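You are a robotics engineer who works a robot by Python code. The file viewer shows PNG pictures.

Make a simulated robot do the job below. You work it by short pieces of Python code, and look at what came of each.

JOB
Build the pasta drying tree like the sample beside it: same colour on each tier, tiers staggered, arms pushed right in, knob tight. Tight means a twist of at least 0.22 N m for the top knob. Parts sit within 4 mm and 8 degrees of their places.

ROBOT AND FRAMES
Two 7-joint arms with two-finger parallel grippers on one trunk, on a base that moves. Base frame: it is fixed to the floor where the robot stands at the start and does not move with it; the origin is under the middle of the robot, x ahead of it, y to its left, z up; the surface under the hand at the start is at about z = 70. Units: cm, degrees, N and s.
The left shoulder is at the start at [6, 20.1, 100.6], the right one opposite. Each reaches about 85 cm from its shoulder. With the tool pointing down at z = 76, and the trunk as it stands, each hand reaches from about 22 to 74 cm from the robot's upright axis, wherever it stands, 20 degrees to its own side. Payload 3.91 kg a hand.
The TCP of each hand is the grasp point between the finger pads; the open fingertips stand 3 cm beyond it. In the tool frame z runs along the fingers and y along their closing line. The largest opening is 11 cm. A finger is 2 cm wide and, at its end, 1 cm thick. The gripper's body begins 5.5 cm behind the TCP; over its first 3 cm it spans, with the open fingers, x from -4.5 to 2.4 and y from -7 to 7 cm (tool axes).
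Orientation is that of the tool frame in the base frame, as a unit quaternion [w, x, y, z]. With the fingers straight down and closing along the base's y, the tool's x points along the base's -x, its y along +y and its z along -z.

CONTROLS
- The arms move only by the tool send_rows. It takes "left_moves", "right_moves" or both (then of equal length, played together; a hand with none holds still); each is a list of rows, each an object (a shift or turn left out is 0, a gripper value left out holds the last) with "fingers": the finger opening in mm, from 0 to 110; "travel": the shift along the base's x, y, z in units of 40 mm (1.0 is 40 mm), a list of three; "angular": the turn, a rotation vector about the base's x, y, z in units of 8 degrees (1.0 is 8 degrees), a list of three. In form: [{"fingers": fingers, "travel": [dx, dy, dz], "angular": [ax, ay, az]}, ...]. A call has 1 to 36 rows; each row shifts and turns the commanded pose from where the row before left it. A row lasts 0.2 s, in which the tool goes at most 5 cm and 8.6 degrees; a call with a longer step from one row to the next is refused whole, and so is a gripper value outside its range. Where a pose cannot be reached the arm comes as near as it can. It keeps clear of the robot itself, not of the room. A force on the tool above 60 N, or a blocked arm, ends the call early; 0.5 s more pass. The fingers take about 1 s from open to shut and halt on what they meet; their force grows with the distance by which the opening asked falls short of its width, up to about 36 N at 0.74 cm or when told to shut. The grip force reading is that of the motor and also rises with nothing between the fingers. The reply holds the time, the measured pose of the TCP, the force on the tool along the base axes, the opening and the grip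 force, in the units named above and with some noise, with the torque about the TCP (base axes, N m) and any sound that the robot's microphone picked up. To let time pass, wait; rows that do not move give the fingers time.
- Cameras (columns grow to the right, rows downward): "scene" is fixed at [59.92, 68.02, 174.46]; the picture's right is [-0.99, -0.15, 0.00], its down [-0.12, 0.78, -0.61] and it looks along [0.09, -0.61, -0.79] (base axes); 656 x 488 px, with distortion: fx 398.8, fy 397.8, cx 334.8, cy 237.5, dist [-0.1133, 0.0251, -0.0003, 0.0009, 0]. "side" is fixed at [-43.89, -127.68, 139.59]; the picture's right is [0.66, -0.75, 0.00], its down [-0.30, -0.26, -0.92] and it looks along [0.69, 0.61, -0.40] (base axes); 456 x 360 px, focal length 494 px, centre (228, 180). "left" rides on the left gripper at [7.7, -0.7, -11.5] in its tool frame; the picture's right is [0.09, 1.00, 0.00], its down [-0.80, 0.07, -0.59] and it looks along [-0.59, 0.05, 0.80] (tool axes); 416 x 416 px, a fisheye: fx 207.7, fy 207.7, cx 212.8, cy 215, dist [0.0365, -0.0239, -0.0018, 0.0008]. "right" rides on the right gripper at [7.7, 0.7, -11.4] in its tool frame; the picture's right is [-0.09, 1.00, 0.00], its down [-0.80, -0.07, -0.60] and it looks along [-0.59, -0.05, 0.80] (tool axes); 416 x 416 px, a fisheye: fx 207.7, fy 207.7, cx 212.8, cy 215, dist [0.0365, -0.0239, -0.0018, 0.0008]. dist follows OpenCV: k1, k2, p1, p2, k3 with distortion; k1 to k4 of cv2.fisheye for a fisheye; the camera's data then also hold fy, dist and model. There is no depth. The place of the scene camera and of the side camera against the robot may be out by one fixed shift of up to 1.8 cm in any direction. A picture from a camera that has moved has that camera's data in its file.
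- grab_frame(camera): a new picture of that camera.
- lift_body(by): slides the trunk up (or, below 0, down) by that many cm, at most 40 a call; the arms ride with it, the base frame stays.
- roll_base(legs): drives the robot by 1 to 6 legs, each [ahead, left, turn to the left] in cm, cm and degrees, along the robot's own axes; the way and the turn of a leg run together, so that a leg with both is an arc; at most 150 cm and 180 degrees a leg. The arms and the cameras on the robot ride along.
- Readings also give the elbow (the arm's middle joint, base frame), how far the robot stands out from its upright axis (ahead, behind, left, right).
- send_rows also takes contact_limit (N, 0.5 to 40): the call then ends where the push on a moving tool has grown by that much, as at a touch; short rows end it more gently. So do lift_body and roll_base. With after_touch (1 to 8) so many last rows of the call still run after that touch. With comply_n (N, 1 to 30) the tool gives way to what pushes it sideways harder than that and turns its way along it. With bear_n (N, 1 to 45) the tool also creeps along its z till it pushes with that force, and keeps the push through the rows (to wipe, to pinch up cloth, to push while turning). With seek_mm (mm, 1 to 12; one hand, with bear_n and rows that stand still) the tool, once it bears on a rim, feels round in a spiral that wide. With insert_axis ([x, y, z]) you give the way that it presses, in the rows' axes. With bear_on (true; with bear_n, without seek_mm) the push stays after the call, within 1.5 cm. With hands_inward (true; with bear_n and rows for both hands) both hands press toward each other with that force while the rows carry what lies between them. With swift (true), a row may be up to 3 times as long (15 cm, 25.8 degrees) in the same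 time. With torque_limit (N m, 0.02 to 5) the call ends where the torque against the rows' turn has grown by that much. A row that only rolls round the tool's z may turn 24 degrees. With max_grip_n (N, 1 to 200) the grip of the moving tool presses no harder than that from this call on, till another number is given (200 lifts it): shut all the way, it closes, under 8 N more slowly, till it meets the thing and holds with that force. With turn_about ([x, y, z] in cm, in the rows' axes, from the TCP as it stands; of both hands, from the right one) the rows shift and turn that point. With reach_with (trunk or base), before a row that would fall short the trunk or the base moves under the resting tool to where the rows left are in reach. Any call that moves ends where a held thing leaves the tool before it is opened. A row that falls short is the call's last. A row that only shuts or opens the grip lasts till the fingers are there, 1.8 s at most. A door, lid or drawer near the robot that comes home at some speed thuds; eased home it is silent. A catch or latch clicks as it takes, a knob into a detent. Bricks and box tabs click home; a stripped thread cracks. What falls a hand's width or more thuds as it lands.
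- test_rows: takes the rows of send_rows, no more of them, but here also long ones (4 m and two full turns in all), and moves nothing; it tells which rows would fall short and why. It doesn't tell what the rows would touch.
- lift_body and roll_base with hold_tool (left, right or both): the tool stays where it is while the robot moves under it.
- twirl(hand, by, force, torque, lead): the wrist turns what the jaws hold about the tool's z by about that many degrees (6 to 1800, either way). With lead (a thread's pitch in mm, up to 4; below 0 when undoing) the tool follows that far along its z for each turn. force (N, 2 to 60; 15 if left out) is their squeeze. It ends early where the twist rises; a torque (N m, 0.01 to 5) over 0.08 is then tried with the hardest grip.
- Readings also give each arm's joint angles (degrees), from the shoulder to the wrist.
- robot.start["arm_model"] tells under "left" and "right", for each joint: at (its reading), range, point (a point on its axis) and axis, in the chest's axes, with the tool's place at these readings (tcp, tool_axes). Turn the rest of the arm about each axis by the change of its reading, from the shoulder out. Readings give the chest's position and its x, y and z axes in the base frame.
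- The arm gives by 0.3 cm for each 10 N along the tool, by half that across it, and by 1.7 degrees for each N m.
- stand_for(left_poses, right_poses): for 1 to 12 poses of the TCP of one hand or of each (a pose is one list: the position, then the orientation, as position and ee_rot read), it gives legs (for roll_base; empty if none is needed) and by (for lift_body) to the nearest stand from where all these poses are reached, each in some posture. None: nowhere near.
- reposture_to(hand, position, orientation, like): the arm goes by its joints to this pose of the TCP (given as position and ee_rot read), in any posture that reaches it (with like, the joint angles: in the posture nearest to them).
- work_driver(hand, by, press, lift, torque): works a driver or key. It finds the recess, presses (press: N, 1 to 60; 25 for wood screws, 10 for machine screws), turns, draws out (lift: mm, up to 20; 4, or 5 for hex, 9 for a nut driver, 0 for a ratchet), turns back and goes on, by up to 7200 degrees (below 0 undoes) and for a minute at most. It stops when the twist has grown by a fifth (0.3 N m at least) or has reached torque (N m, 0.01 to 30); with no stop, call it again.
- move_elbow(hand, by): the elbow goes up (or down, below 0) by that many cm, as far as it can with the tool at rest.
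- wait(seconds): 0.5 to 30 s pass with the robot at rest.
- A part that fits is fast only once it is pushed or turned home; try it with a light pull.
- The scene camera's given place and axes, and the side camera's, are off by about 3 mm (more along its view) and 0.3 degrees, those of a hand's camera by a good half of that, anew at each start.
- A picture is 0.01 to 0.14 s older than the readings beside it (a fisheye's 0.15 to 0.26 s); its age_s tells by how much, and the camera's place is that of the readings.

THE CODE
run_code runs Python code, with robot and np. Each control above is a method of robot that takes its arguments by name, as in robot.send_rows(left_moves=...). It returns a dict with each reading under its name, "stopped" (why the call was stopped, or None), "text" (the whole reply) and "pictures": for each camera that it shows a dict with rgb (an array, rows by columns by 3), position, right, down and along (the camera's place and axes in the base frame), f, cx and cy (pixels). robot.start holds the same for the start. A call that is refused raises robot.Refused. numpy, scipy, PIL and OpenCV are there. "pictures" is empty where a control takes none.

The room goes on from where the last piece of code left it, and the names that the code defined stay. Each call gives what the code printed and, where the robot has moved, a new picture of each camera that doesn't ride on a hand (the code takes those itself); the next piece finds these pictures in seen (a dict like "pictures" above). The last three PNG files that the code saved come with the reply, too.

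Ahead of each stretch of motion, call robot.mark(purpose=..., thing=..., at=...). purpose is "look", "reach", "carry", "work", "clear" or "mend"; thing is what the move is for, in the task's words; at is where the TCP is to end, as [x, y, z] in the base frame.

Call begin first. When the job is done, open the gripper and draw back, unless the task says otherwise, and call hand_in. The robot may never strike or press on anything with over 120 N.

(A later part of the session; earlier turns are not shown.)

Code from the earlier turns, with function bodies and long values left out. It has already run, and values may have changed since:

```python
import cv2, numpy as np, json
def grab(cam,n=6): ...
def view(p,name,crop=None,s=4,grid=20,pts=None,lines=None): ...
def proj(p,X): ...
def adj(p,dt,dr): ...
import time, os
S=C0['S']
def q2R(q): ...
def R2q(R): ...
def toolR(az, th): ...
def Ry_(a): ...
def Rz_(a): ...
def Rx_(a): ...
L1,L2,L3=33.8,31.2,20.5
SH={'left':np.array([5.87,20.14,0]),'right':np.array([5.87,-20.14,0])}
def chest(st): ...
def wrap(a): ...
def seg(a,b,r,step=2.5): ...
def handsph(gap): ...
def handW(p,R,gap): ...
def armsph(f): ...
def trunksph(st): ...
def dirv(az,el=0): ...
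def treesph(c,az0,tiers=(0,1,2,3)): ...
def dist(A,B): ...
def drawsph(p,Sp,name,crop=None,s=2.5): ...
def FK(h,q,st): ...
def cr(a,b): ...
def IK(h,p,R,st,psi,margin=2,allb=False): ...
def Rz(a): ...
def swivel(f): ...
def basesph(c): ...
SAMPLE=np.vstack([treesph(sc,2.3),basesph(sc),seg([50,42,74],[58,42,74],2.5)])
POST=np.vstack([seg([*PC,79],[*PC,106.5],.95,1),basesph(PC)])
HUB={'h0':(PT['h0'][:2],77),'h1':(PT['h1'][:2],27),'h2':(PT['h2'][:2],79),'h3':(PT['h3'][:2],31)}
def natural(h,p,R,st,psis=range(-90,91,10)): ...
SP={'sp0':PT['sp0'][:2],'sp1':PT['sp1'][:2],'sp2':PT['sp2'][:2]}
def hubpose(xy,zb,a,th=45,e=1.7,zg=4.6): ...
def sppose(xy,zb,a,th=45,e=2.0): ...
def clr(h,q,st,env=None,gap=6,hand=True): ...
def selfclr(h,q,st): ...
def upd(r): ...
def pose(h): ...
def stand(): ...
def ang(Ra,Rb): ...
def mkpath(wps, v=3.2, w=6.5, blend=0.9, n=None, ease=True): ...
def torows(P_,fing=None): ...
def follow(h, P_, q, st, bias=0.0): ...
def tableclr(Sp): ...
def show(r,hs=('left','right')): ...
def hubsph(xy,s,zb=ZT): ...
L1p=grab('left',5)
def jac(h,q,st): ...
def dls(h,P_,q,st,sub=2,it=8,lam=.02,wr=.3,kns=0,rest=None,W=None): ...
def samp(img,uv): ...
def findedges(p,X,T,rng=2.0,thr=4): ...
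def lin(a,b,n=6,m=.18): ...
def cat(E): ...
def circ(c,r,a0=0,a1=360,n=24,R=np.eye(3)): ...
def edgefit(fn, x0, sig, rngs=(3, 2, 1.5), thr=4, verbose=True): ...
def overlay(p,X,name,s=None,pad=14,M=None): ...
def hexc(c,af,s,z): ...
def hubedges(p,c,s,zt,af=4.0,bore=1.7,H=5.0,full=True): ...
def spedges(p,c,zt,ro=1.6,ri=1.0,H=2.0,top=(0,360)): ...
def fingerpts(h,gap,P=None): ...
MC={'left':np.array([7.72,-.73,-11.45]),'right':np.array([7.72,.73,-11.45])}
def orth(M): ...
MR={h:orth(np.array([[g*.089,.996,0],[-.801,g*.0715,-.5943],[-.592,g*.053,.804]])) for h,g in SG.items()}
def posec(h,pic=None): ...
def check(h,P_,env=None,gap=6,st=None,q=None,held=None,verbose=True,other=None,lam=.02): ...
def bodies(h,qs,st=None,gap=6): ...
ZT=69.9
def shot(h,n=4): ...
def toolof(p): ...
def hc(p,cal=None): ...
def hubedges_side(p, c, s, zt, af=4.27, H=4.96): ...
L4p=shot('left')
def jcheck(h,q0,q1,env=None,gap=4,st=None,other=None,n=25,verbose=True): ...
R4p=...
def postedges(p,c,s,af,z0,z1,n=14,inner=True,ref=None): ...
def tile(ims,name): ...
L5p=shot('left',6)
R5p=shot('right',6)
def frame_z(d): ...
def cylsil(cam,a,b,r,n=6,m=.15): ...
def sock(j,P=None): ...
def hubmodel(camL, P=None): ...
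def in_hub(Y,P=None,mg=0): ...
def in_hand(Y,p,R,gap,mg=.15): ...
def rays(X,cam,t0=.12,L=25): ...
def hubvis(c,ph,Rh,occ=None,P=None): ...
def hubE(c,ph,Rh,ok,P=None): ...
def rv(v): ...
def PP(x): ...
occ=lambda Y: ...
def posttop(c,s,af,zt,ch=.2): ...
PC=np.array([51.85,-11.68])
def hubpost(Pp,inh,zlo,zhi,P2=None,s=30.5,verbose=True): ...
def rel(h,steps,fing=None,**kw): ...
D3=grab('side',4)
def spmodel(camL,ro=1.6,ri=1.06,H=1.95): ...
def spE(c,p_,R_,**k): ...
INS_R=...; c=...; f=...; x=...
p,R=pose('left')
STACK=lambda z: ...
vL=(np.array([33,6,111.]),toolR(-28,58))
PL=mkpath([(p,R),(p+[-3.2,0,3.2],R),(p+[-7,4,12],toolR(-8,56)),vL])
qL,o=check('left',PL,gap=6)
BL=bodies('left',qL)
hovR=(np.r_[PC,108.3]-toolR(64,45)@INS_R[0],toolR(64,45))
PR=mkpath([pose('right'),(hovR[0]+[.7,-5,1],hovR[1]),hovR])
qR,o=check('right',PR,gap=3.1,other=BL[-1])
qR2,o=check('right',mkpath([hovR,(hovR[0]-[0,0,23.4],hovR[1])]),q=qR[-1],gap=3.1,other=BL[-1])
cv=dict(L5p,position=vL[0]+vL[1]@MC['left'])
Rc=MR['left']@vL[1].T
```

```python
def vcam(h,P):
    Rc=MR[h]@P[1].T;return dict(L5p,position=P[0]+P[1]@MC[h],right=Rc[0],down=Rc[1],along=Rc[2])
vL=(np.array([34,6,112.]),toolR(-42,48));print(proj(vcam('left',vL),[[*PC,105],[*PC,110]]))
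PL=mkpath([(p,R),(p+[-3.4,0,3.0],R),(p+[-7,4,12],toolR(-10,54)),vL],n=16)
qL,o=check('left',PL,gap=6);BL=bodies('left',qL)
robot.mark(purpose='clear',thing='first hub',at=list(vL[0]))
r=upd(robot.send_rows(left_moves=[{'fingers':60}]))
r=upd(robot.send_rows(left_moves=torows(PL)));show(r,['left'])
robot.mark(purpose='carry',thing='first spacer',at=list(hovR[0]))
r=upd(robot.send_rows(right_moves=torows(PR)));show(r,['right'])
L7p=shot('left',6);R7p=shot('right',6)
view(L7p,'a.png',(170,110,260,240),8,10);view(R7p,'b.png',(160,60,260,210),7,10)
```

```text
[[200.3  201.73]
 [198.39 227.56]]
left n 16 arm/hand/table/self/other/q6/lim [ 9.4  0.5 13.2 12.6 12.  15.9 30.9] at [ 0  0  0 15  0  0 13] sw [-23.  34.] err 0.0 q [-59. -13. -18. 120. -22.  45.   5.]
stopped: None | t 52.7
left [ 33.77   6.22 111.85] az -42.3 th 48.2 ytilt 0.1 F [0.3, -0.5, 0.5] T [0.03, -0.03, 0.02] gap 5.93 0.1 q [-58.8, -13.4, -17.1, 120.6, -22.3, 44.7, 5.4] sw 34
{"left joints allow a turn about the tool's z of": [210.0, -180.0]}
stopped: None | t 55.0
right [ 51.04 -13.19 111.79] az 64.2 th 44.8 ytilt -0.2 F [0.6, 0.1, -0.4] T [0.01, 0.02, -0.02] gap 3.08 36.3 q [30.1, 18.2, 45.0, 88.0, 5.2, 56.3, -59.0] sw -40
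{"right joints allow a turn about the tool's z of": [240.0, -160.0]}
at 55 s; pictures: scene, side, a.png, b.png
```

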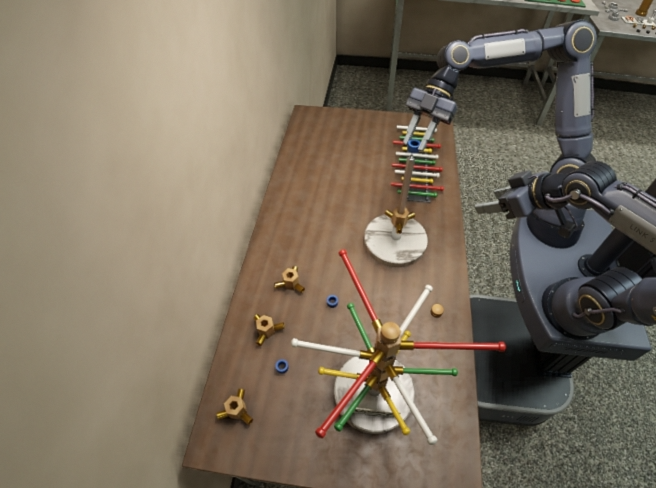

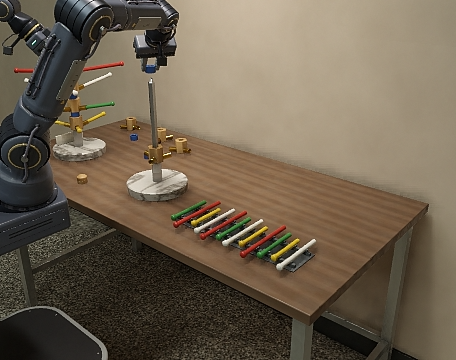

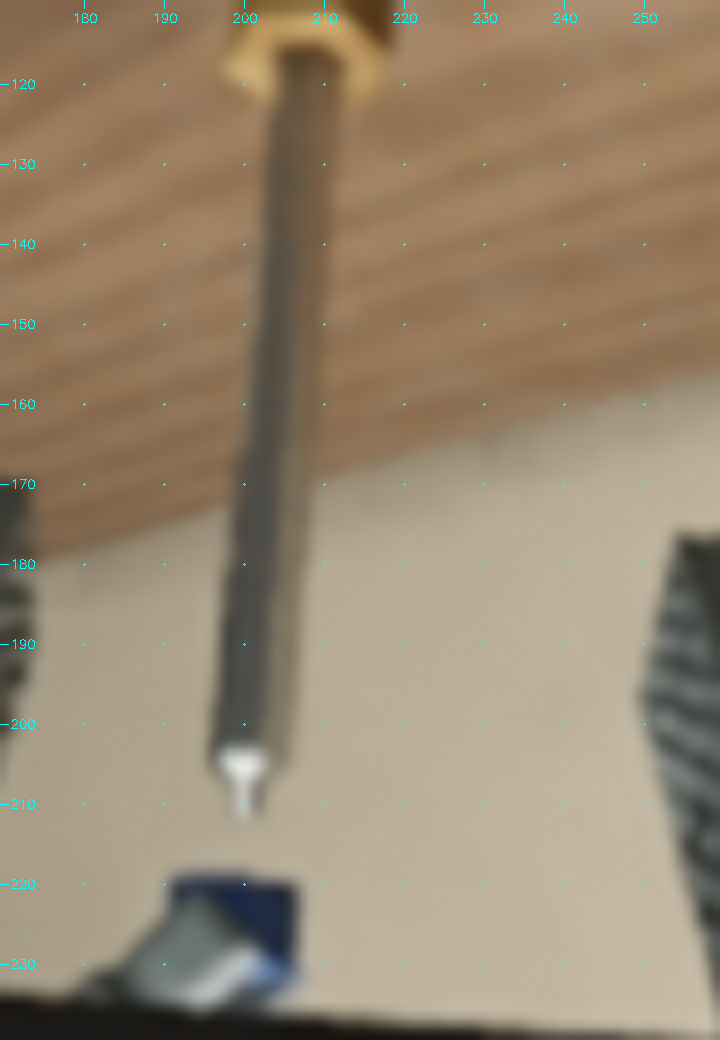

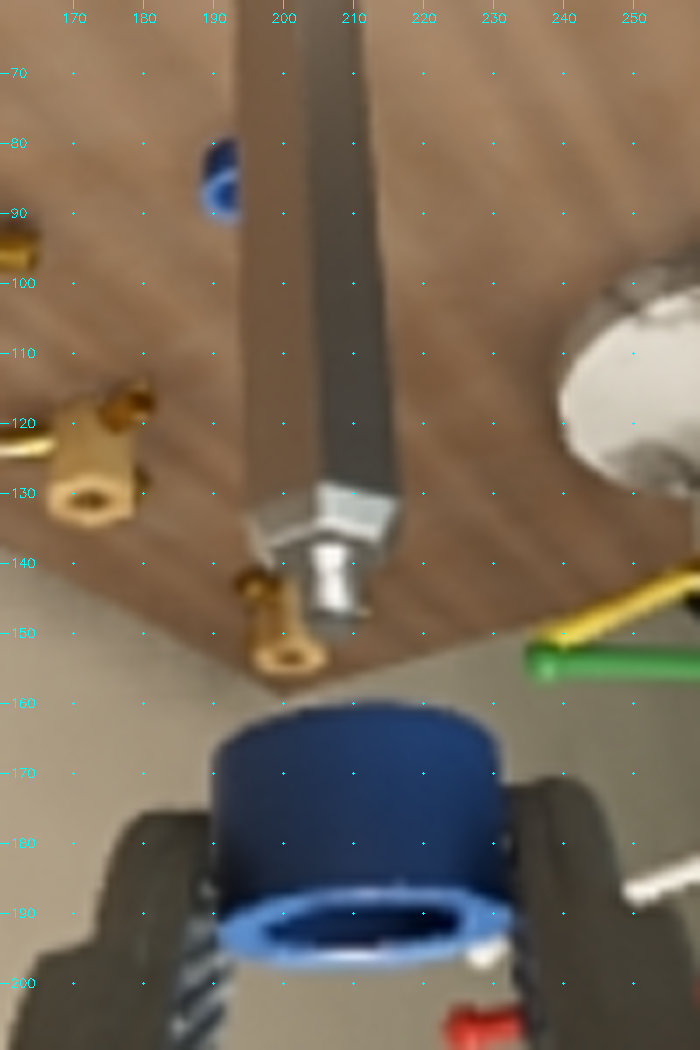

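```python
cR,cL=hc(R7p),hc(L7p);pt,Rt=R7p['tcp'],toolof(R7p);p0=pt+Rt@INS_R[0]
def chamf(c,s,af,z,a):
    o=hexc(c,af,s,z);return cat([lin(o[k-1],o[k],5,.2) for k in range(6) if dirv(s+60*k)@dirv(a)<-.5])
def spside(c,p_):
    e=cylsil(c['position'],p_,p_+[0,0,1.9],1.6,8,.1);k=int(e[0][0][0]@dirv(64)<e[1][0][0]@dirv(64))
    return c,*cat([e[k],(e[1-k][0][:2],e[1-k][1][:2])])
def f(x):
    cl=adj(cL,x[7:10],[0,0,0]);p_=p0+x[:3]
    return [spE(cR,p_,np.eye(3),ri=1.04),(cR,*postedges(cR,x[3:5],x[5],x[6],96,104.6)),(cR,*chamf(x[3:5],x[5],x[6],x[10],64)),spside(cl,p_),(cl,*postedges(cl,x[3:5],x[5],x[11],97,104.6,inner=False))]
x,M=edgefit(f,[0,0,0,*PC,30.5,1.79,0,0,0,105.2,1.79],[.3,.3,.3,.4,.4,3,.05,.2,.2,.2,.4,.2],rngs=(2.5,2,1.5,1.2),thr=2.5)
d=np.r_[x[3:5]-(p0+x[:3])[:2],0];print(p0+x[:3],d,'along/lat',d@dirv(64),d@dirv(154))
F=f(x);tile([overlay(cR,np.vstack([a[1] for a in F[:3]]),None,s=7),overlay(F[3][0],np.vstack([a[1] for a in F[3:]]),None,s=10)],'a.png')
```

```text
fit [0.007, 0.01, -0.006, 52.064, -11.659, 29.662, 1.816, -0.015, 0.148, 0.0, 105.318, 1.769] sd [0.023, 0.039, 0.015, 0.027, 0.046, 1.092, 0.014, 0.172, 0.154, 0.2, 0.033, 0.028] n 146 / 150 mad px 0.19
[ 51.82 -11.74 108.43] [0.25 0.08 0.  ] along/lat 0.1814696070658621 -0.18663659352778
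at 55 s; pictures: a.png
```

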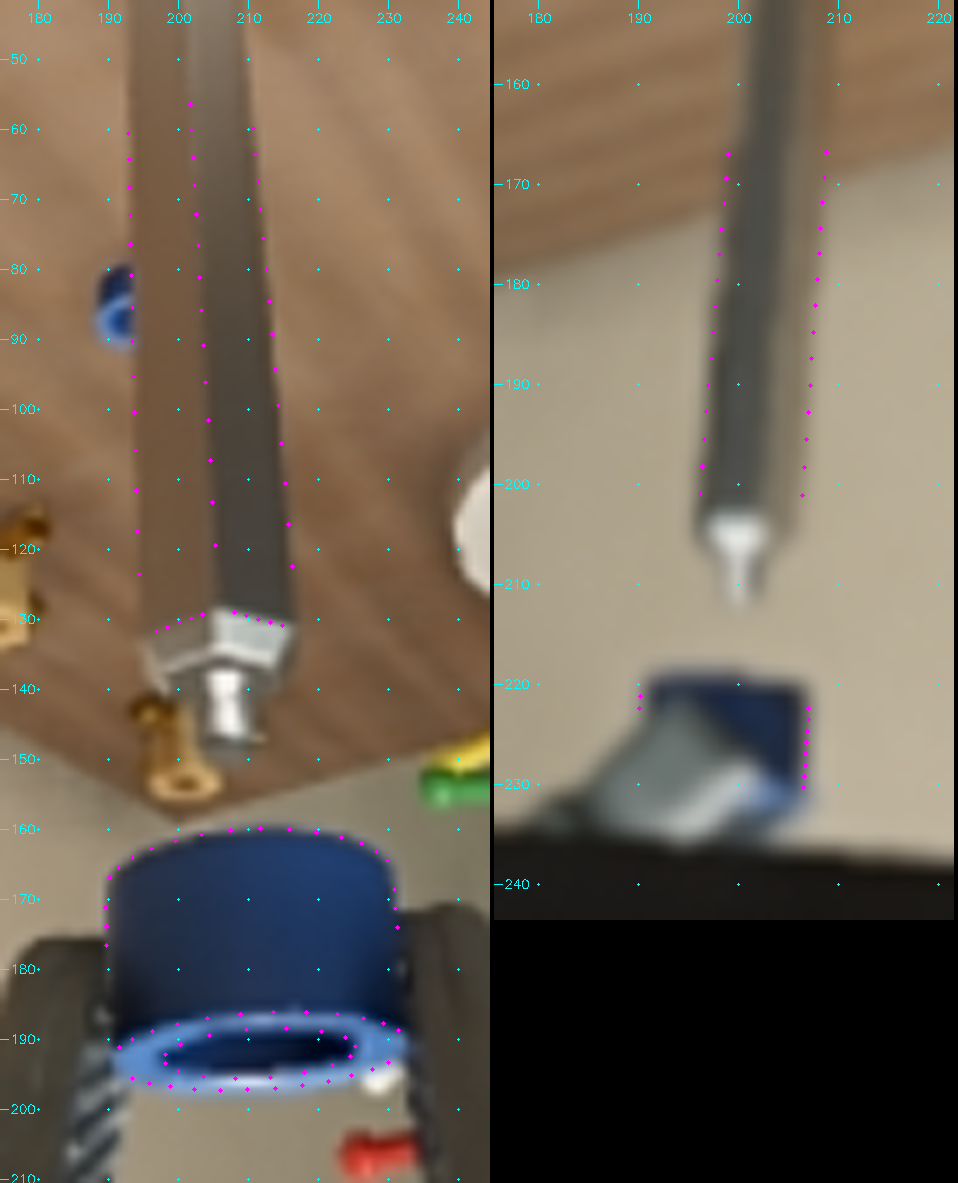

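```python
robot.mark(purpose='carry',thing='first spacer down the post',at=[51.3,-13.1,88.3])
r=rel('right',[[.15,.05,-.5],[.08,.03,-.5]]+[[0,0,-.5]]*2+[[0,0,-.3]]*6+[[0,0,-.5]]*6,contact_limit=5)
R8p=shot('right',3);view(R8p,'b.png',(160,100,260,240),7,10)
```

```text
stopped: None | t 58.6
right [ 51.26 -13.11 104.88] az 63.7 th 44.9 ytilt -0.0 F [-1.1, 0.7, 0.7] T [0.0, 0.01, 0.03] gap 3.08 36.1 q [32.4, 22.2, 43.7, 96.1, 5.1, 46.1, -64.0] sw -39
{"right joints allow a turn about the tool's z of": [260.0, -160.0]}
at 59 s; pictures: scene, side, b.png
```

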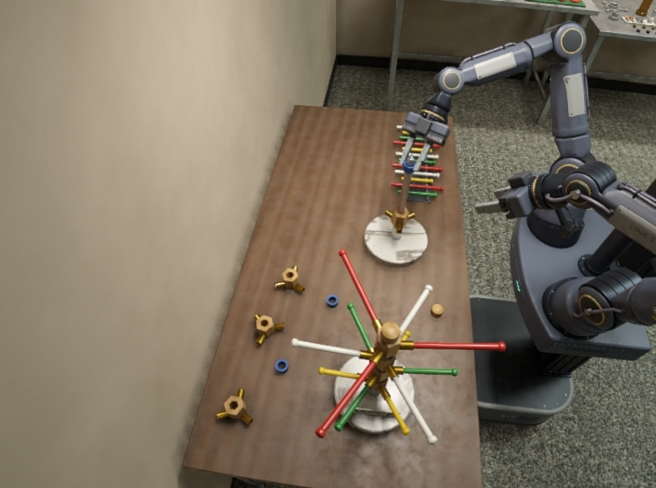

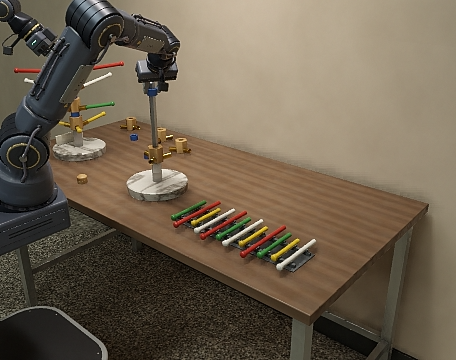

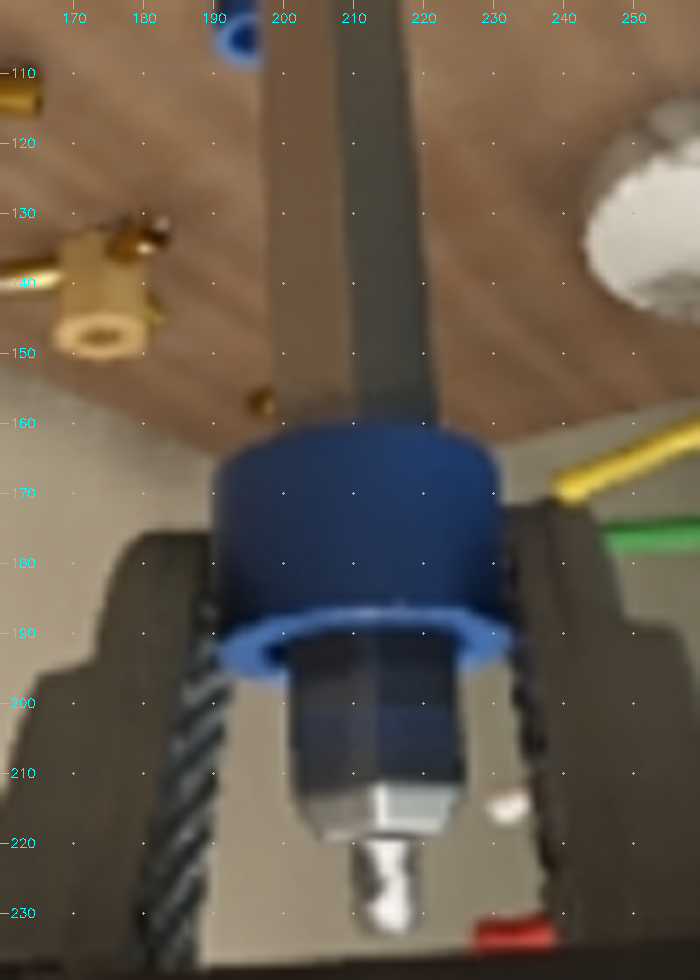

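```python
r=rel('right',[[-.04,.02,-1.0]]+[[0,0,-1.0]]*15+[[0,0,-.15]]*9,contact_limit=5)
R9p=shot('right',3);view(R9p,'b.png',(140,60,290,240),6,10)
```

```text
stopped: stopped in row 24 (right hand): the force on the tool changed by as much as was asked; the commanded pose now lies on the row's line, as far along as the tool got | t 67.0
right [ 51.31 -13.15  88.23] az 63.9 th 45.1 ytilt -0.2 F [-1.0, 0.8, 0.1] T [-0.01, -0.06, 0.03] gap 3.08 36.2 q [35.4, 40.0, 38.1, 105.9, -0.9, 24.1, -74.6] sw -43
{"right joints allow a turn about the tool's z of": [300.0, -150.0], 'stopped in row 24 (right hand)': "the force on the tool changed by as much as was asked; the commanded pose now lies on the row's line, as far along as the tool got"}
at 67 s; pictures: scene, side, b.png
```

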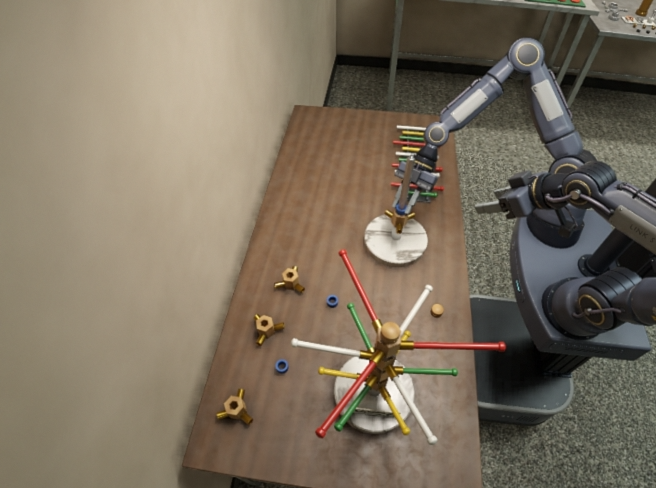

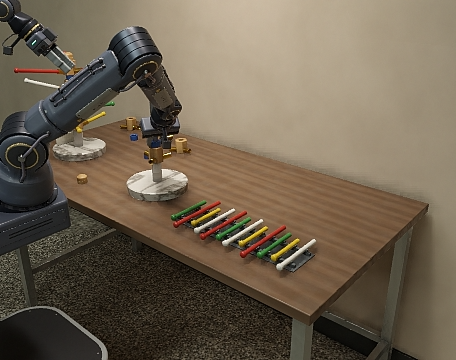

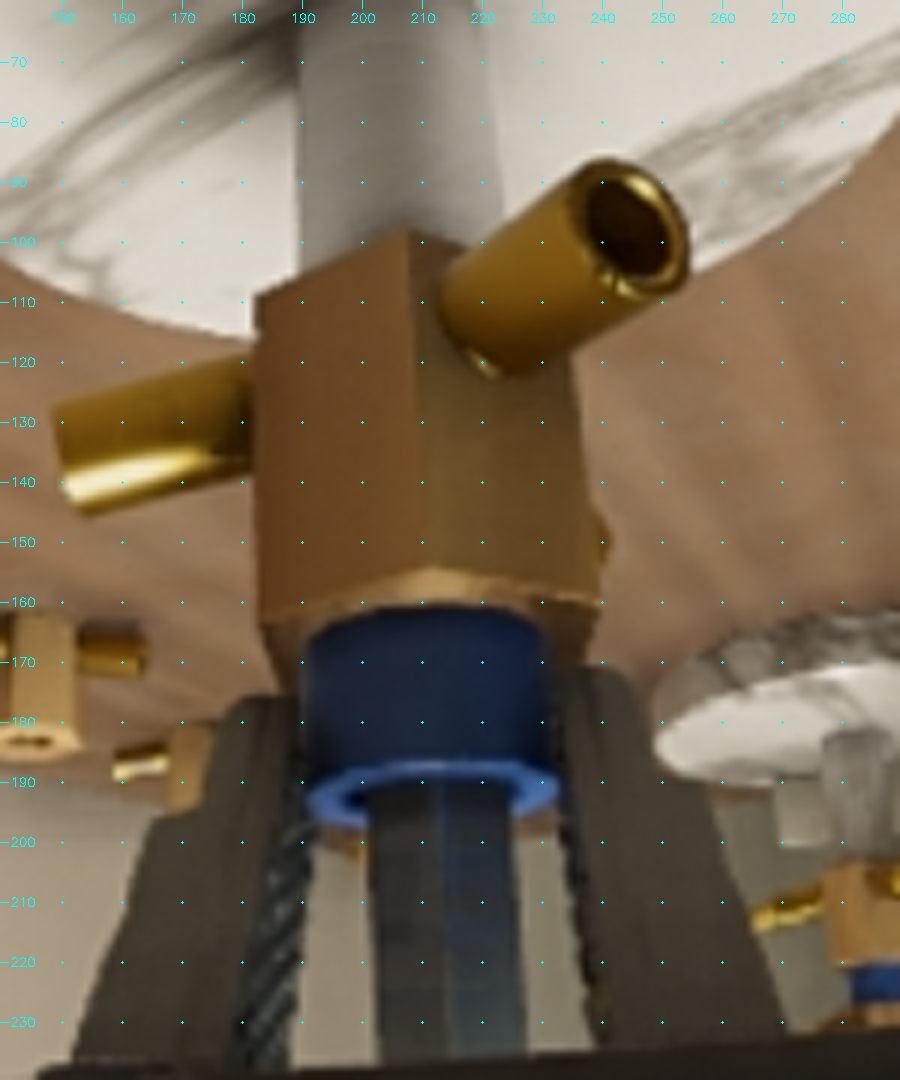

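```python
PC=np.array([51.97,-11.7])
# refine far parts with the left camera's earlier views
for k,s in(('h1',28.6),('h2',81.2),('h3',30)):
    cs=[hc(L4p),S]+([hc(L1p),hc(L5p)] if k=='h1' else [])
    x,M=edgefit(lambda x:[(c,*hubedges(c,x[:2],x[2],x[3],4.29,1.9,full=False)) for c in cs],[*HUB[k][0],s,74.85],[.5,.5,3,.1],rngs=(2,1.5,1))
    HUB[k]=(x[:2],x[2])
POST=np.vstack([seg([*PC,79],[*PC,106.3],1.05,1),basesph(PC)])
def stacksph(n,az0=90.5): # n hubs on the post
    return np.vstack([hubsph(PC,az0+60*k,79.9+7*k) for k in range(n)]+[seg([*PC,80],[*PC,79.9+7*n-1],1.7,1)])
def heldhub(par):
    p,R=hubpose([0,0],0,0);Hs=hubsph([0,0],par,0);return np.c_[(Hs[:,:3]-p)@R,Hs[:,3]]
AP=60.3
def legsA():
    out=[];top=None
    items=[('h1',1),('sp1',2),('h2',2),('sp2',3),('h3',3)]
    for name,n in items:
        if name[0]=='h':
            a={'h1':HUB['h1'][1]+30,'h2':HUB['h2'][1]-30,'h3':HUB['h3'][1]+30}[name];g=hubpose(HUB[name][0],ZT,a);hv=hubpose(PC,108.5,AP);lo=hubpose(PC,79.9+7*n,AP)
        else:
            a={'sp1':82,'sp2':72}[name];g=sppose(SP[name],ZT,a);hv=sppose(PC,108.3,AP);lo=sppose(PC,79.9+7*n-2,AP)
        out.append((name,n,a,g,hv,lo))
    return out
def pathto(name,start,a,g,first=False):
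    R=g[1];pre=(g[0]-3.8*dirv(a)+[0,0,5.5],R);w=[start]
    if not first:
        p=start[0];w+=[(p-5.5*dirv(AP)+[0,0,3.5],start[1]),(np.array([61,-21,max(p[2]+5,98)]),toolR(AP+3,45)),(np.array([72,-9,97.]),toolR((AP+a)/2,45))]
    if name in('h2','sp2','h3'): w+=[(np.array([80,8,88.]),R)]
    if name in('h3',): w+=[(np.array([83,28,84.]),R)]
    return w+[pre],pre
def pathback(name,a,g,hv):
    R=g[1];w=[g,(g[0]+[0,0,4],R)]
    if name=='h3': w+=[(np.array([83,30,84.]),R)]
    if name in('h2','sp2','h3'): w+=[(np.array([79,9,91.]),R)]
    if name=='sp1': w+=[(np.array([70,5,90.]),R)]
    return w+[(np.array([70,-5,106.]),toolR((a+AP)/2,45)),(hv[0]+[7,-2,2],hv[1]),hv]
far=np.array([[-100,0,0,1.]])
def simA(st,sw0,verbose=False):
    res_=[];start=(np.array([74,-2,114.]),toolR(58,45));q=IK('right',*start,st,sw0)
    if not q:return None
    q=min(q,key=lambda q:np.abs(q[[0,2,4]]).sum())
    for i,(name,n,a,g,hv,lo) in enumerate(legsA()):
        env=np.vstack([SAMPLE,POST,stacksph(n)])
        w,pre=pathto(name,start,a,g,i==0);P_=mkpath(w,v=4.5,w=8)+mkpath([pre,g],n=2)[1:]+mkpath(pathback(name,a,g,hv),v=4.5,w=8)[1:]+mkpath([hv,lo],v=5,ease=False)[1:]
        qs,o=check('right',P_,env=env,st=st,q=q,other=far,verbose=verbose,gap=5)
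        hs=min(dist(handW(*P,6),SAMPLE) for P in P_[::2])
        res_.append([o[:,0].min(),hs,o[:,3].min(),o[:,5].min(),o[:,6].min(),o[:,8].max()]);q=qs[-1];start=lo
    return np.array(res_)
t=time.time()
for st in([22,11,48,108.6],[22,13,48,106.6],[24,12,42,108.6],[21,13,54,108.6],[23,13,48,110.6]):
    for sw in(-20,10):
        r_=simA(st,sw);print(st,sw,'trunk %.1f'%dist(trunksph(st),np.vstack([SAMPLE,POST])),'arm',r_[:,0].round(1),'hand',r_[:,1].min().round(1),'self',r_[:,2].min().round(1),'q6',r_[:,3].round(),'lim',r_[:,4].min().round(),r_[:,5].max().round(1))
print(time.time()-t)
```

```text
fit [81.655, 8.482, 27.827, 74.764] sd [0.016, 0.01, 0.834, 0.011] n 214 / 216 mad px 0.20
fit [85.169, 24.699, 81.345, 74.899] sd [0.023, 0.015, 1.346, 0.022] n 108 / 108 mad px 0.25
fit [87.248, 47.095, 29.383, 74.998] sd [0.019, 0.015, 1.273, 0.023] n 107 / 108 mad px 0.19
[22, 11, 48, 108.6] -20 trunk 7.8 arm [ 7.4 -3.3  3.1  1.7 -0.1] hand 4.7 self 5.8 q6 [49.  2.  1.  2.  2.] lim 0.0 9.2
[22, 11, 48, 108.6] 10 trunk 7.8 arm [-2.7 -2.9  6.2  2.9 -0.1] hand 4.7 self 5.8 q6 [ 0.  3. 21.  2.  2.] lim 0.0 9.2
[22, 13, 48, 106.6] -20 trunk 6.3 arm [ 7.9 -3.8  3.2  0.8 -3. ] hand 4.7 self 3.5 q6 [52.  5.  1.  1.  3.] lim 0.0 12.2
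[22, 13, 48, 106.6] 10 trunk 6.3 arm [-2.  -1.9  6.3  3.  -3. ] hand 4.7 self 3.5 q6 [ 4.  9. 20.  1.  3.] lim 0.0 12.2
[24, 12, 42, 108.6] -20 trunk 6.4 arm [ 6.1 -3.4  3.4  0.8 -1.5] hand 4.7 self 0.7 q6 [44.  1.  1.  1.  1.] lim 0.0 15.7
[24, 12, 42, 108.6] 10 trunk 6.4 arm [-3.3 -3.7  6.1  2.5 -1.5] hand 4.7 self 0.7 q6 [ 1.  1. 17.  1.  1.] lim 0.0 15.7
[21, 13, 54, 108.6] -20 trunk 7.2 arm [ 7.1 -2.4  4.3  2.5  4. ] hand 4.7 self 9.3 q6 [57.  9.  0.  0.  1.] lim 0.0 5.5
[21, 13, 54, 108.6] 10 trunk 7.2 arm [0.9 0.3 6.2 4.7 5.3] hand 4.7 self 9.3 q6 [10. 13. 26.  0.  1.] lim 0.0 5.0
[23, 13, 48, 110.6] -20 trunk 5.1 arm [ 7.8 -2.   4.3  3.1  3.2] hand 4.7 self 7.0 q6 [52.  4.  2.  2.  1.] lim 0.0 7.6
[23, 13, 48, 110.6] 10 trunk 5.1 arm [-1.  -1.   5.9  4.5  3.2] hand 4.7 self 7.0 q6 [ 0.  5. 25.  1.  1.] lim 0.0 7.1
6.9773383140563965
at 67 s; pictures: none, as the robot has not moved
```

```python
def fam(h,P,st,env,sws=range(-90,61,15),gap=5):
    for sw in sws:
        qs=[q for q in IK(h,*P,st,sw)]
        if not qs: continue
        f=FK(h,qs[0],st);print('   sw',sw,'clr %.1f'%dist(armsph(f),env),[q.round().astype(int).tolist() for q in qs if abs(q[0])<110][:2])
st=[21,13,54,108.6]
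for name,n,a,g,hv,lo in legsA():
    print(name);fam('right',g,st,np.vstack([SAMPLE,POST]),range(-75,46,15))
print('hv');fam('right',hv,st,np.vstack([SAMPLE,POST]));print('lo');fam('right',hubpose(PC,86.9,AP),st,np.vstack([SAMPLE,POST]))
```

```text
h1
   sw -75 clr -2.9 [[-59, -80, -111, 107, -83, 20, -31], [-59, -80, -111, 107, 97, -20, 149]]
   sw -60 clr -3.0 [[-64, -70, -122, 107, -59, 8, -47], [-64, -70, -122, 107, 121, -8, 133]]
   sw -45 clr -0.0 [[108, 61, 45, 107, 53, 7, -151], [108, 61, 45, 107, -127, -7, 29]]
   sw -30 clr 3.4 [[97, 54, 30, 107, -98, -19, 7]]
   sw -15 clr 6.5 [[83, 50, 12, 107, -88, -32, 6]]
   sw 0 clr 7.1 [[68, 49, -8, 107, -81, -44, 8]]
   sw 15 clr 7.1 [[54, 53, -27, 107, 105, 56, -169], [54, 53, -27, 107, -75, -56, 11]]
   sw 30 clr 7.1 [[42, 59, -43, 107, 111, 68, -165], [42, 59, -43, 107, -69, -68, 15]]
   sw 45 clr 4.3 [[34, 68, -56, 107, 118, 79, -159], [34, 68, -56, 107, -62, -79, 21]]
sp1
   sw -75 clr -1.0 []
   sw -60 clr -3.4 [[-61, -74, -127, 117, -56, 14, -74], [-61, -74, -127, 117, 124, -14, 106]]
   sw -45 clr -1.6 [[110, 65, 41, 117, 15, 9, -139], [-70, -65, -139, 117, 15, 9, -139]]
   sw -30 clr 1.8 [[98, 58, 27, 117, -114, -18, -3]]
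   sw -15 clr 5.4 [[85, 54, 10, 117, 81, 31, 168], [85, 54, 10, 117, -99, -31, -12]]
   sw 0 clr 7.1 [[69, 54, -7, 117, 90, 44, 166], [69, 54, -7, 117, -90, -44, -14]]
   sw 15 clr 7.1 [[55, 57, -24, 117, 96, 57, 167], [55, 57, -24, 117, -84, -57, -13]]
   sw 30 clr 7.1 [[43, 64, -39, 117, 102, 70, 169], [43, 64, -39, 117, -78, -70, -11]]
   sw 45 clr 2.4 [[34, 72, -51, 117, -72, -83, -8]]
h2
   sw -75 clr 1.0 [[91, 77, 60, 105, -145, 25, 52], [91, 77, 60, 105, 35, -25, -128]]
   sw -60 clr 3.6 [[84, 68, 48, 105, 17, -20, -99], [-96, -68, -132, 105, 17, -20, -99]]
   sw -45 clr 6.8 [[75, 61, 34, 105, -10, -19, -61]]
   sw -30 clr 7.1 [[63, 56, 18, 105, 149, 24, 150], [63, 56, 18, 105, -31, -24, -30]]
   sw -15 clr 7.1 [[49, 54, 0, 105, -42, -31, -8]]
   sw 0 clr 6.3 [[35, 55, -18, 105, -46, -40, 7]]
   sw 15 clr 3.4 [[23, 60, -34, 105, 134, 49, -161], [23, 60, -34, 105, -46, -49, 19]]
   sw 30 clr 0.7 [[13, 68, -48, 105, 136, 58, -150], [13, 68, -48, 105, -44, -58, 30]]
   sw 45 clr -0.5 [[6, 77, -60, 105, 139, 66, -139], [6, 77, -60, 105, -41, -66, 41]]
sp2
   sw -75 clr 4.9 [[79, 80, 54, 102, -136, 19, 35], [79, 80, 54, 102, 44, -19, -145]]
   sw -60 clr 7.0 [[71, 72, 42, 102, 15, -13, -106], [-109, -72, -138, 102, 15, -13, -106]]
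   sw -45 clr 5.9 [[62, 66, 28, 102, 152, 14, 128], [62, 66, 28, 102, -28, -14, -52]]
   sw -30 clr 5.4 [[50, 62, 13, 102, 131, 22, 159], [50, 62, 13, 102, -49, -22, -21]]
   sw -15 clr 4.4 [[37, 61, -3, 102, -55, -31, -5]]
   sw 0 clr 1.9 [[25, 63, -19, 102, -55, -41, 7]]
   sw 15 clr 0.3 [[14, 68, -34, 102, 127, 51, -163], [14, 68, -34, 102, -53, -51, 17]]
   sw 30 clr 0.1 [[5, 75, -47, 102, 131, 61, -154], [5, 75, -47, 102, -49, -61, 26]]
   sw 45 clr -0.8 [[-2, 84, -58, 102, 136, 69, -145], [-2, 84, -58, 102, -44, -69, 35]]
h3
   sw -75 clr 6.2 [[54, 82, 54, 77, -128, 25, 47], [54, 82, 54, 77, 52, -25, -133]]
   sw -60 clr 6.2 [[48, 76, 41, 77, -133, 18, 64], [48, 76, 41, 77, 47, -18, -116]]
   sw -45 clr 4.8 [[40, 71, 26, 77, -150, 12, 94], [40, 71, 26, 77, 30, -12, -86]]
   sw -30 clr 3.9 [[31, 68, 11, 77, -11, -10, -33]]
   sw -15 clr 3.8 [[21, 67, -5, 77, -41, -14, 9]]
   sw 0 clr 2.7 [[12, 69, -20, 77, 129, 22, -149], [12, 69, -20, 77, -51, -22, 31]]
   sw 15 clr 1.2 [[4, 73, -35, 77, 128, 29, -134], [4, 73, -35, 77, -52, -29, 46]]
   sw 30 clr -0.2 [[-3, 79, -49, 77, 130, 37, -123], [-3, 79, -49, 77, -50, -37, 57]]
   sw 45 clr -3.4 [[-8, 87, -61, 77, 134, 44, -113], [-8, 87, -61, 77, -46, -44, 67]]
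hv
   sw -90 clr 7.1 [[20, -76, -43, 110, -17, 96, -72]]
   sw -75 clr 7.1 [[28, -68, -50, 110, -10, 93, -85]]
   sw -60 clr 7.1 [[36, -58, -56, 110, -2, 92, -98]]
   sw -45 clr 7.1 [[44, -48, -60, 110, 5, 92, -110]]
   sw -30 clr 7.1 [[52, -38, -64, 110, 13, 94, -123]]
   sw -15 clr 7.1 [[61, -27, -65, 110, 19, 97, -135], [61, -27, -65, 110, -161, -97, 45]]
   sw 0 clr 7.1 [[-104, 17, 119, 110, 25, 102, -147], [-104, 17, 119, 110, -155, -102, 33]]
   sw 15 clr 7.1 []
lo
   sw -60 clr 7.1 [[17, -72, -89, 122, -28, 64, -105], [17, -72, -89, 122, 152, -64, 75]]
   sw -45 clr 7.1 [[17, -59, -97, 122, -15, 59, -119]]
   sw -30 clr 7.1 [[13, -47, -108, 122, 0, 57, -135]]
   sw -15 clr 7.1 [[5, -35, -122, 122, 14, 59, -151]]
   sw 0 clr 7.1 [[-12, -26, -145, 122, 28, 64, -166], [-12, -26, -145, 122, -152, -64, 14]]
   sw 30 clr 7.1 [[109, 26, -35, 122, -133, -81, -8], [-71, -26, 145, 122, -133, -81, -8]]
   sw 45 clr 6.6 [[92, 35, -58, 122, 54, 91, 163], [92, 35, -58, 122, -126, -91, -17]]
   sw 60 clr 4.9 [[84, 47, -72, 122, 60, 103, 156], [84, 47, -72, 122, -120, -103, -24]]
at 67 s; pictures: none, as the robot has not moved
```

```python
ENV=np.vstack([SAMPLE,POST,stacksph(1)])
def keyposes():
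    return {'h1a':hubpose(HUB['h1'][0],ZT,-2),'h1b':hubpose(HUB['h1'][0],ZT,58),'h2':hubpose(HUB['h2'][0],ZT,51),'sp1':sppose(SP['sp1'],ZT,20),'sp2':sppose(SP['sp2'],ZT,72),'h3':hubpose(HUB['h3'][0],ZT,59.5),
     'hv0':hubpose(PC,108.5,.3),'lo0':hubpose(PC,86.9,.3),'hv-60':hubpose(PC,108.5,-59.7),'lo-60':hubpose(PC,86.9,-59.7)}
def fam2(h,P,st,sws=(-45,-30,-15,0,15,30)):
    o=[]
    for sw in sws:
        qs=IK(h,*P,st,sw);qs=[q for q in qs if q[1]>-30 and q[5]>0] or qs
        if not qs:o.append('   --    ');continue
        f=FK(h,qs[0],st);o.append('%4.1f/%4d'%(min(dist(armsph(f),ENV),selfclr(h,qs[0],st)),qs[0][5]))
    return ' '.join(o)
for st in([12,-20,0,102.6],[12,-18,-10,102.6],[10,-18,-20,102.6],[14,-24,-5,102.6],[20,-10,-30,108]):
    print(st,'shoulder',(chest(st)[0]+Rz(st[2])@SH['left']),'trunk',dist(trunksph(st),ENV).round(1))
    for k,P in keyposes().items(): print('%6s'%k,fam2('left',P,st))
```

```text
[12, -20, 0, 102.6] shoulder [ 17.87   0.14 102.6 ] trunk 12.2
   h1a -3.5/  36  1.1/  28  6.2/  20  8.9/  12  8.2/  -8  7.4/  11
   h1b -4.7/  32 -3.1/  34 -1.7/  38  1.5/  44  4.9/  51  8.3/  59
    h2  1.4/  23  3.7/  23  6.5/  26  7.1/  30  6.0/  36  3.2/  42
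   sp1 -1.2/  36  1.9/ -33  7.4/ -32  9.1/ -33  7.4/  36  4.0/  41
   sp2  5.6/  32  5.1/  33  4.6/  36  3.8/  40  2.3/  45 -0.6/  51
    h3    --        --        --        --        --        --    
   hv0 14.2/  42 15.4/  37 15.4/  38 15.4/  43 15.4/  52 15.4/  63
   lo0  8.4/  21  8.4/  12  8.4/ -15  8.4/  26  8.4/  39  8.4/  53
 hv-60 19.4/  95 19.4/  83 19.4/  71 19.4/  61 19.4/  53 19.4/  48
 lo-60  9.3/  81  9.5/  67  9.5/  53  9.5/  39  9.4/  25  9.1/  12
[12, -18, -10, 102.6] shoulder [ 21.28   0.81 102.6 ] trunk 11.4
   h1a -3.7/  39  1.7/  31  7.1/  24  8.6/  17  6.9/ -14  6.0/  16
   h1b -2.5/  26 -2.4/  29 -0.3/  34  3.1/  42  6.8/  51 10.3/  59
    h2 -0.0/  16  3.0/  16  6.9/  20  5.8/  27  4.1/  35  3.1/  42
   sp1 -2.4/ -41  1.7/ -38  7.6/ -38  9.0/ -39  7.6/ -42  4.1/  46
   sp2  4.7/  24  5.9/  25  4.6/  30  3.3/  36  2.7/  44  2.0/  51
    h3    --        --        --        --        --        --    
   hv0 13.3/  43 13.6/  40 13.6/  42 13.6/  48 13.6/  58 13.6/  69
   lo0  7.2/  18  7.2/ -10  7.2/  17  7.2/  30  7.2/  43  7.2/  57
 hv-60 16.4/  95 16.4/  83 16.4/  71 16.4/  61 16.4/  53 16.4/  48
 lo-60  9.2/  82  9.5/  67  9.6/  53  9.6/  38  9.5/  24  9.3/  10
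[10, -18, -20, 102.6] shoulder [ 22.4   -1.08 102.6 ] trunk 12.1
   h1a -3.0/  42  1.7/  34  7.0/  26  8.7/  19  7.0/ -14  6.0/  15
   h1b -1.2/  23 -1.2/  25  0.3/  32  3.4/  40  6.9/  49 10.3/  58
    h2 -0.3/  13  2.7/  13  6.6/  18  6.0/  25  4.2/  33  3.1/  41
   sp1 -2.3/ -44  1.8/ -41  7.7/ -40  9.0/ -40  7.7/ -42  4.2/ -45
   sp2  4.3/  21  6.1/  23  4.7/  28  3.3/  35  2.7/  42  2.3/  49
    h3    --        --        --        --        --        --    
   hv0 12.0/  44 12.0/  41 12.0/  42 12.0/  48 12.0/  57 12.0/  68
   lo0  5.8/  21  5.8/ -13  5.8/ -17  5.8/  29  5.8/  43  5.8/  57
 hv-60 15.7/  99 15.7/  87 15.7/  75 15.7/  65 15.7/  57 15.7/  51
 lo-60  8.7/  84  9.6/  70  9.6/  55  9.6/  40  9.5/  26  9.2/  12
[14, -24, -5, 102.6] shoulder [ 21.6   -4.45 102.6 ] trunk 10.8
   h1a -3.3/  43  0.8/  34  5.7/  26  8.9/  18  8.0/ -12  7.2/ -11
   h1b -0.7/  21 -1.1/  24 -0.1/  30  2.3/  38  5.5/  47  8.9/  56
    h2 -0.9/  15  1.6/  14  5.0/  18  7.1/  24  5.6/  31  4.8/  38
   sp1 -2.4/  45  1.6/ -41  7.2/ -38  9.0/ -37  7.7/ -37  4.4/ -40
   sp2  3.8/  24  6.0/  25  5.4/  29  4.7/  34  3.7/  41  1.6/  47
    h3    --        --        --        --        --        --    
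   hv0 11.1/  46 11.1/  40 11.1/  39 11.1/  43 11.1/  51 11.1/  62
   lo0  4.5/  29  4.5/  20  4.5/ -18  4.5/  26  4.5/  38  4.5/  51
 hv-60 17.0/ 104 17.0/  92 17.0/  81 17.0/  70 17.0/  62 17.0/  56
 lo-60  8.1/  87  9.6/  73  9.6/  58  9.6/  44  9.4/  30  9.2/  18
[20, -10, -30, 108] shoulder [ 35.15   4.51 108.  ] trunk 6.5
   h1a  2.8/  55  7.0/  51  8.6/ -47  5.9/ -44  2.2/ -43 -1.5/ -42
   h1b -0.5/  10  2.4/  19  5.6/  30  8.5/  42 11.0/  53  7.2/  65
    h2  4.9/ -10  8.4/  15  7.8/ -23  4.8/  33  1.4/  42 -2.1/  51
   sp1  0.6/ -66  5.3/ -68  5.3/ -70  5.3/ -72  0.9/ -73 -0.8/ -75
   sp2  5.4/   5  5.5/ -15  2.7/  26 -0.6/  36 -3.0/  46 -2.9/  56
    h3  1.2/   6 -0.2/   2 -0.2/  10  0.5/  18  0.5/  26 -0.2/  33
   hv0  7.3/  51  8.3/  56  8.3/  64  8.3/  73  8.3/  84  8.3/  96
   lo0    --        --        --        --        --        --    
 hv-60  2.3/  85  2.3/  72  2.3/  61  2.3/  51  2.3/  43  2.3/  40
 lo-60    --        --        --        --        --        --
at 67 s; pictures: none, as the robot has not moved
```

```python
ENV3=np.vstack([SAMPLE,POST,stacksph(3)])
g3=(np.r_[HUB['h3'][0],ZT+5.6],toolR(-.5,90));out=[]
for hd in range(-60,-9,10):
  for x in np.arange(14,30,2.):
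    for y in np.arange(-10,12,2.):
      for z in(110,114):
        st=[x,y,hd,z];Sh=chest(st)[0]+Rz(hd)@SH['left'];Wd=np.linalg.norm(g3[0]+[0,0,L3]-Sh)
        if Wd>63 or Sh[0]>46: continue
        T=dist(trunksph(st),ENV3)
        if T<3:continue
        cl=[]
        for sw in(-25,-10,5):
            q=[q for q in IK('left',*g3,st,sw) if q[1]>0]
            cl.append(dist(armsph(FK('left',q[0],st)),ENV3) if q else -9)
        out.append((round(min(T,*cl),1),[float(a) for a in st],Sh[:2].round(),round(Wd,1),round(T,1),np.round(cl,1)))
out.sort(key=lambda a:-a[0])
for o in out[:20]:print(o)
```

```text
(np.float64(4.1), [24.0, 2.0, -40.0, 114.0], array([41., 14.]), np.float64(59.5), np.float64(4.1), array([4.3, 5.3, 5.2]))
(np.float64(3.9), [18.0, 10.0, -50.0, 114.0], array([37., 18.]), np.float64(60.4), np.float64(3.9), array([4.3, 4.5, 4.1]))
(np.float64(3.9), [22.0, 4.0, -40.0, 114.0], array([39., 16.]), np.float64(60.0), np.float64(3.9), array([4.3, 4.9, 4.9]))
(np.float64(3.8), [20.0, 8.0, -50.0, 114.0], array([39., 16.]), np.float64(59.8), np.float64(3.8), array([4.5, 4.8, 4.8]))
(np.float64(3.8), [20.0, 6.0, -40.0, 114.0], array([37., 18.]), np.float64(60.6), np.float64(3.8), array([4.3, 4.4, 4.3]))
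(np.float64(3.7), [20.0, 6.0, -50.0, 114.0], array([39., 14.]), np.float64(60.8), np.float64(4.8), array([3.7, 4.4, 4.3]))
(np.float64(3.7), [22.0, 4.0, -50.0, 114.0], array([41., 12.]), np.float64(60.4), np.float64(4.6), array([3.7, 4.7, 4.6]))
(np.float64(3.7), [24.0, 0.0, -30.0, 114.0], array([39., 15.]), np.float64(60.8), np.float64(4.5), array([3.7, 4.4, 4.3]))
(np.float64(3.6), [24.0, 2.0, -50.0, 114.0], array([43., 10.]), np.float64(60.1), np.float64(4.4), array([3.6, 4.6, 4.9]))
(np.float64(3.5), [18.0, 10.0, -60.0, 114.0], array([38., 15.]), np.float64(61.2), np.float64(4.9), array([3.5, 4.1, 4. ]))
(np.float64(3.5), [20.0, 8.0, -60.0, 114.0], array([40., 13.]), np.float64(60.7), np.float64(4.2), array([3.5, 4.6, 4.4]))
(np.float64(3.5), [20.0, 10.0, -60.0, 114.0], array([40., 15.]), np.float64(59.6), np.float64(3.5), array([4.4, 4.8, 4.8]))
(np.float64(3.5), [22.0, 6.0, -60.0, 114.0], array([42., 11.]), np.float64(60.3), np.float64(3.7), array([3.5, 4.5, 4.7]))
(np.float64(3.5), [18.0, 8.0, -50.0, 114.0], array([37., 16.]), np.float64(61.4), np.float64(5.0), array([3.5, 3.9, 3.9]))
(np.float64(3.5), [22.0, 6.0, -50.0, 114.0], array([41., 14.]), np.float64(59.2), np.float64(3.5), array([4.6, 4.8, 4.8]))
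(np.float64(3.5), [22.0, 2.0, -40.0, 114.0], array([39., 14.]), np.float64(61.1), np.float64(5.3), array([3.5, 4.3, 4.1]))
(np.float64(3.5), [22.0, 2.0, -30.0, 114.0], array([37., 17.]), np.float64(61.4), np.float64(3.9), array([3.5, 3.9, 3.9]))
(np.float64(3.4), [24.0, 0.0, -40.0, 114.0], array([41., 12.]), np.float64(60.6), np.float64(4.2), array([3.4, 4.4, 4.5]))
(np.float64(3.2), [24.0, 4.0, -50.0, 114.0], array([43., 12.]), np.float64(58.9), np.float64(3.2), array([4.4, 5.4, 5.4]))
(np.float64(3.2), [20.0, 4.0, -40.0, 114.0], array([37., 16.]), np.float64(61.6), np.float64(5.0), array([3.2, 3.7, 3.7]))
at 67 s; pictures: none, as the robot has not moved
```

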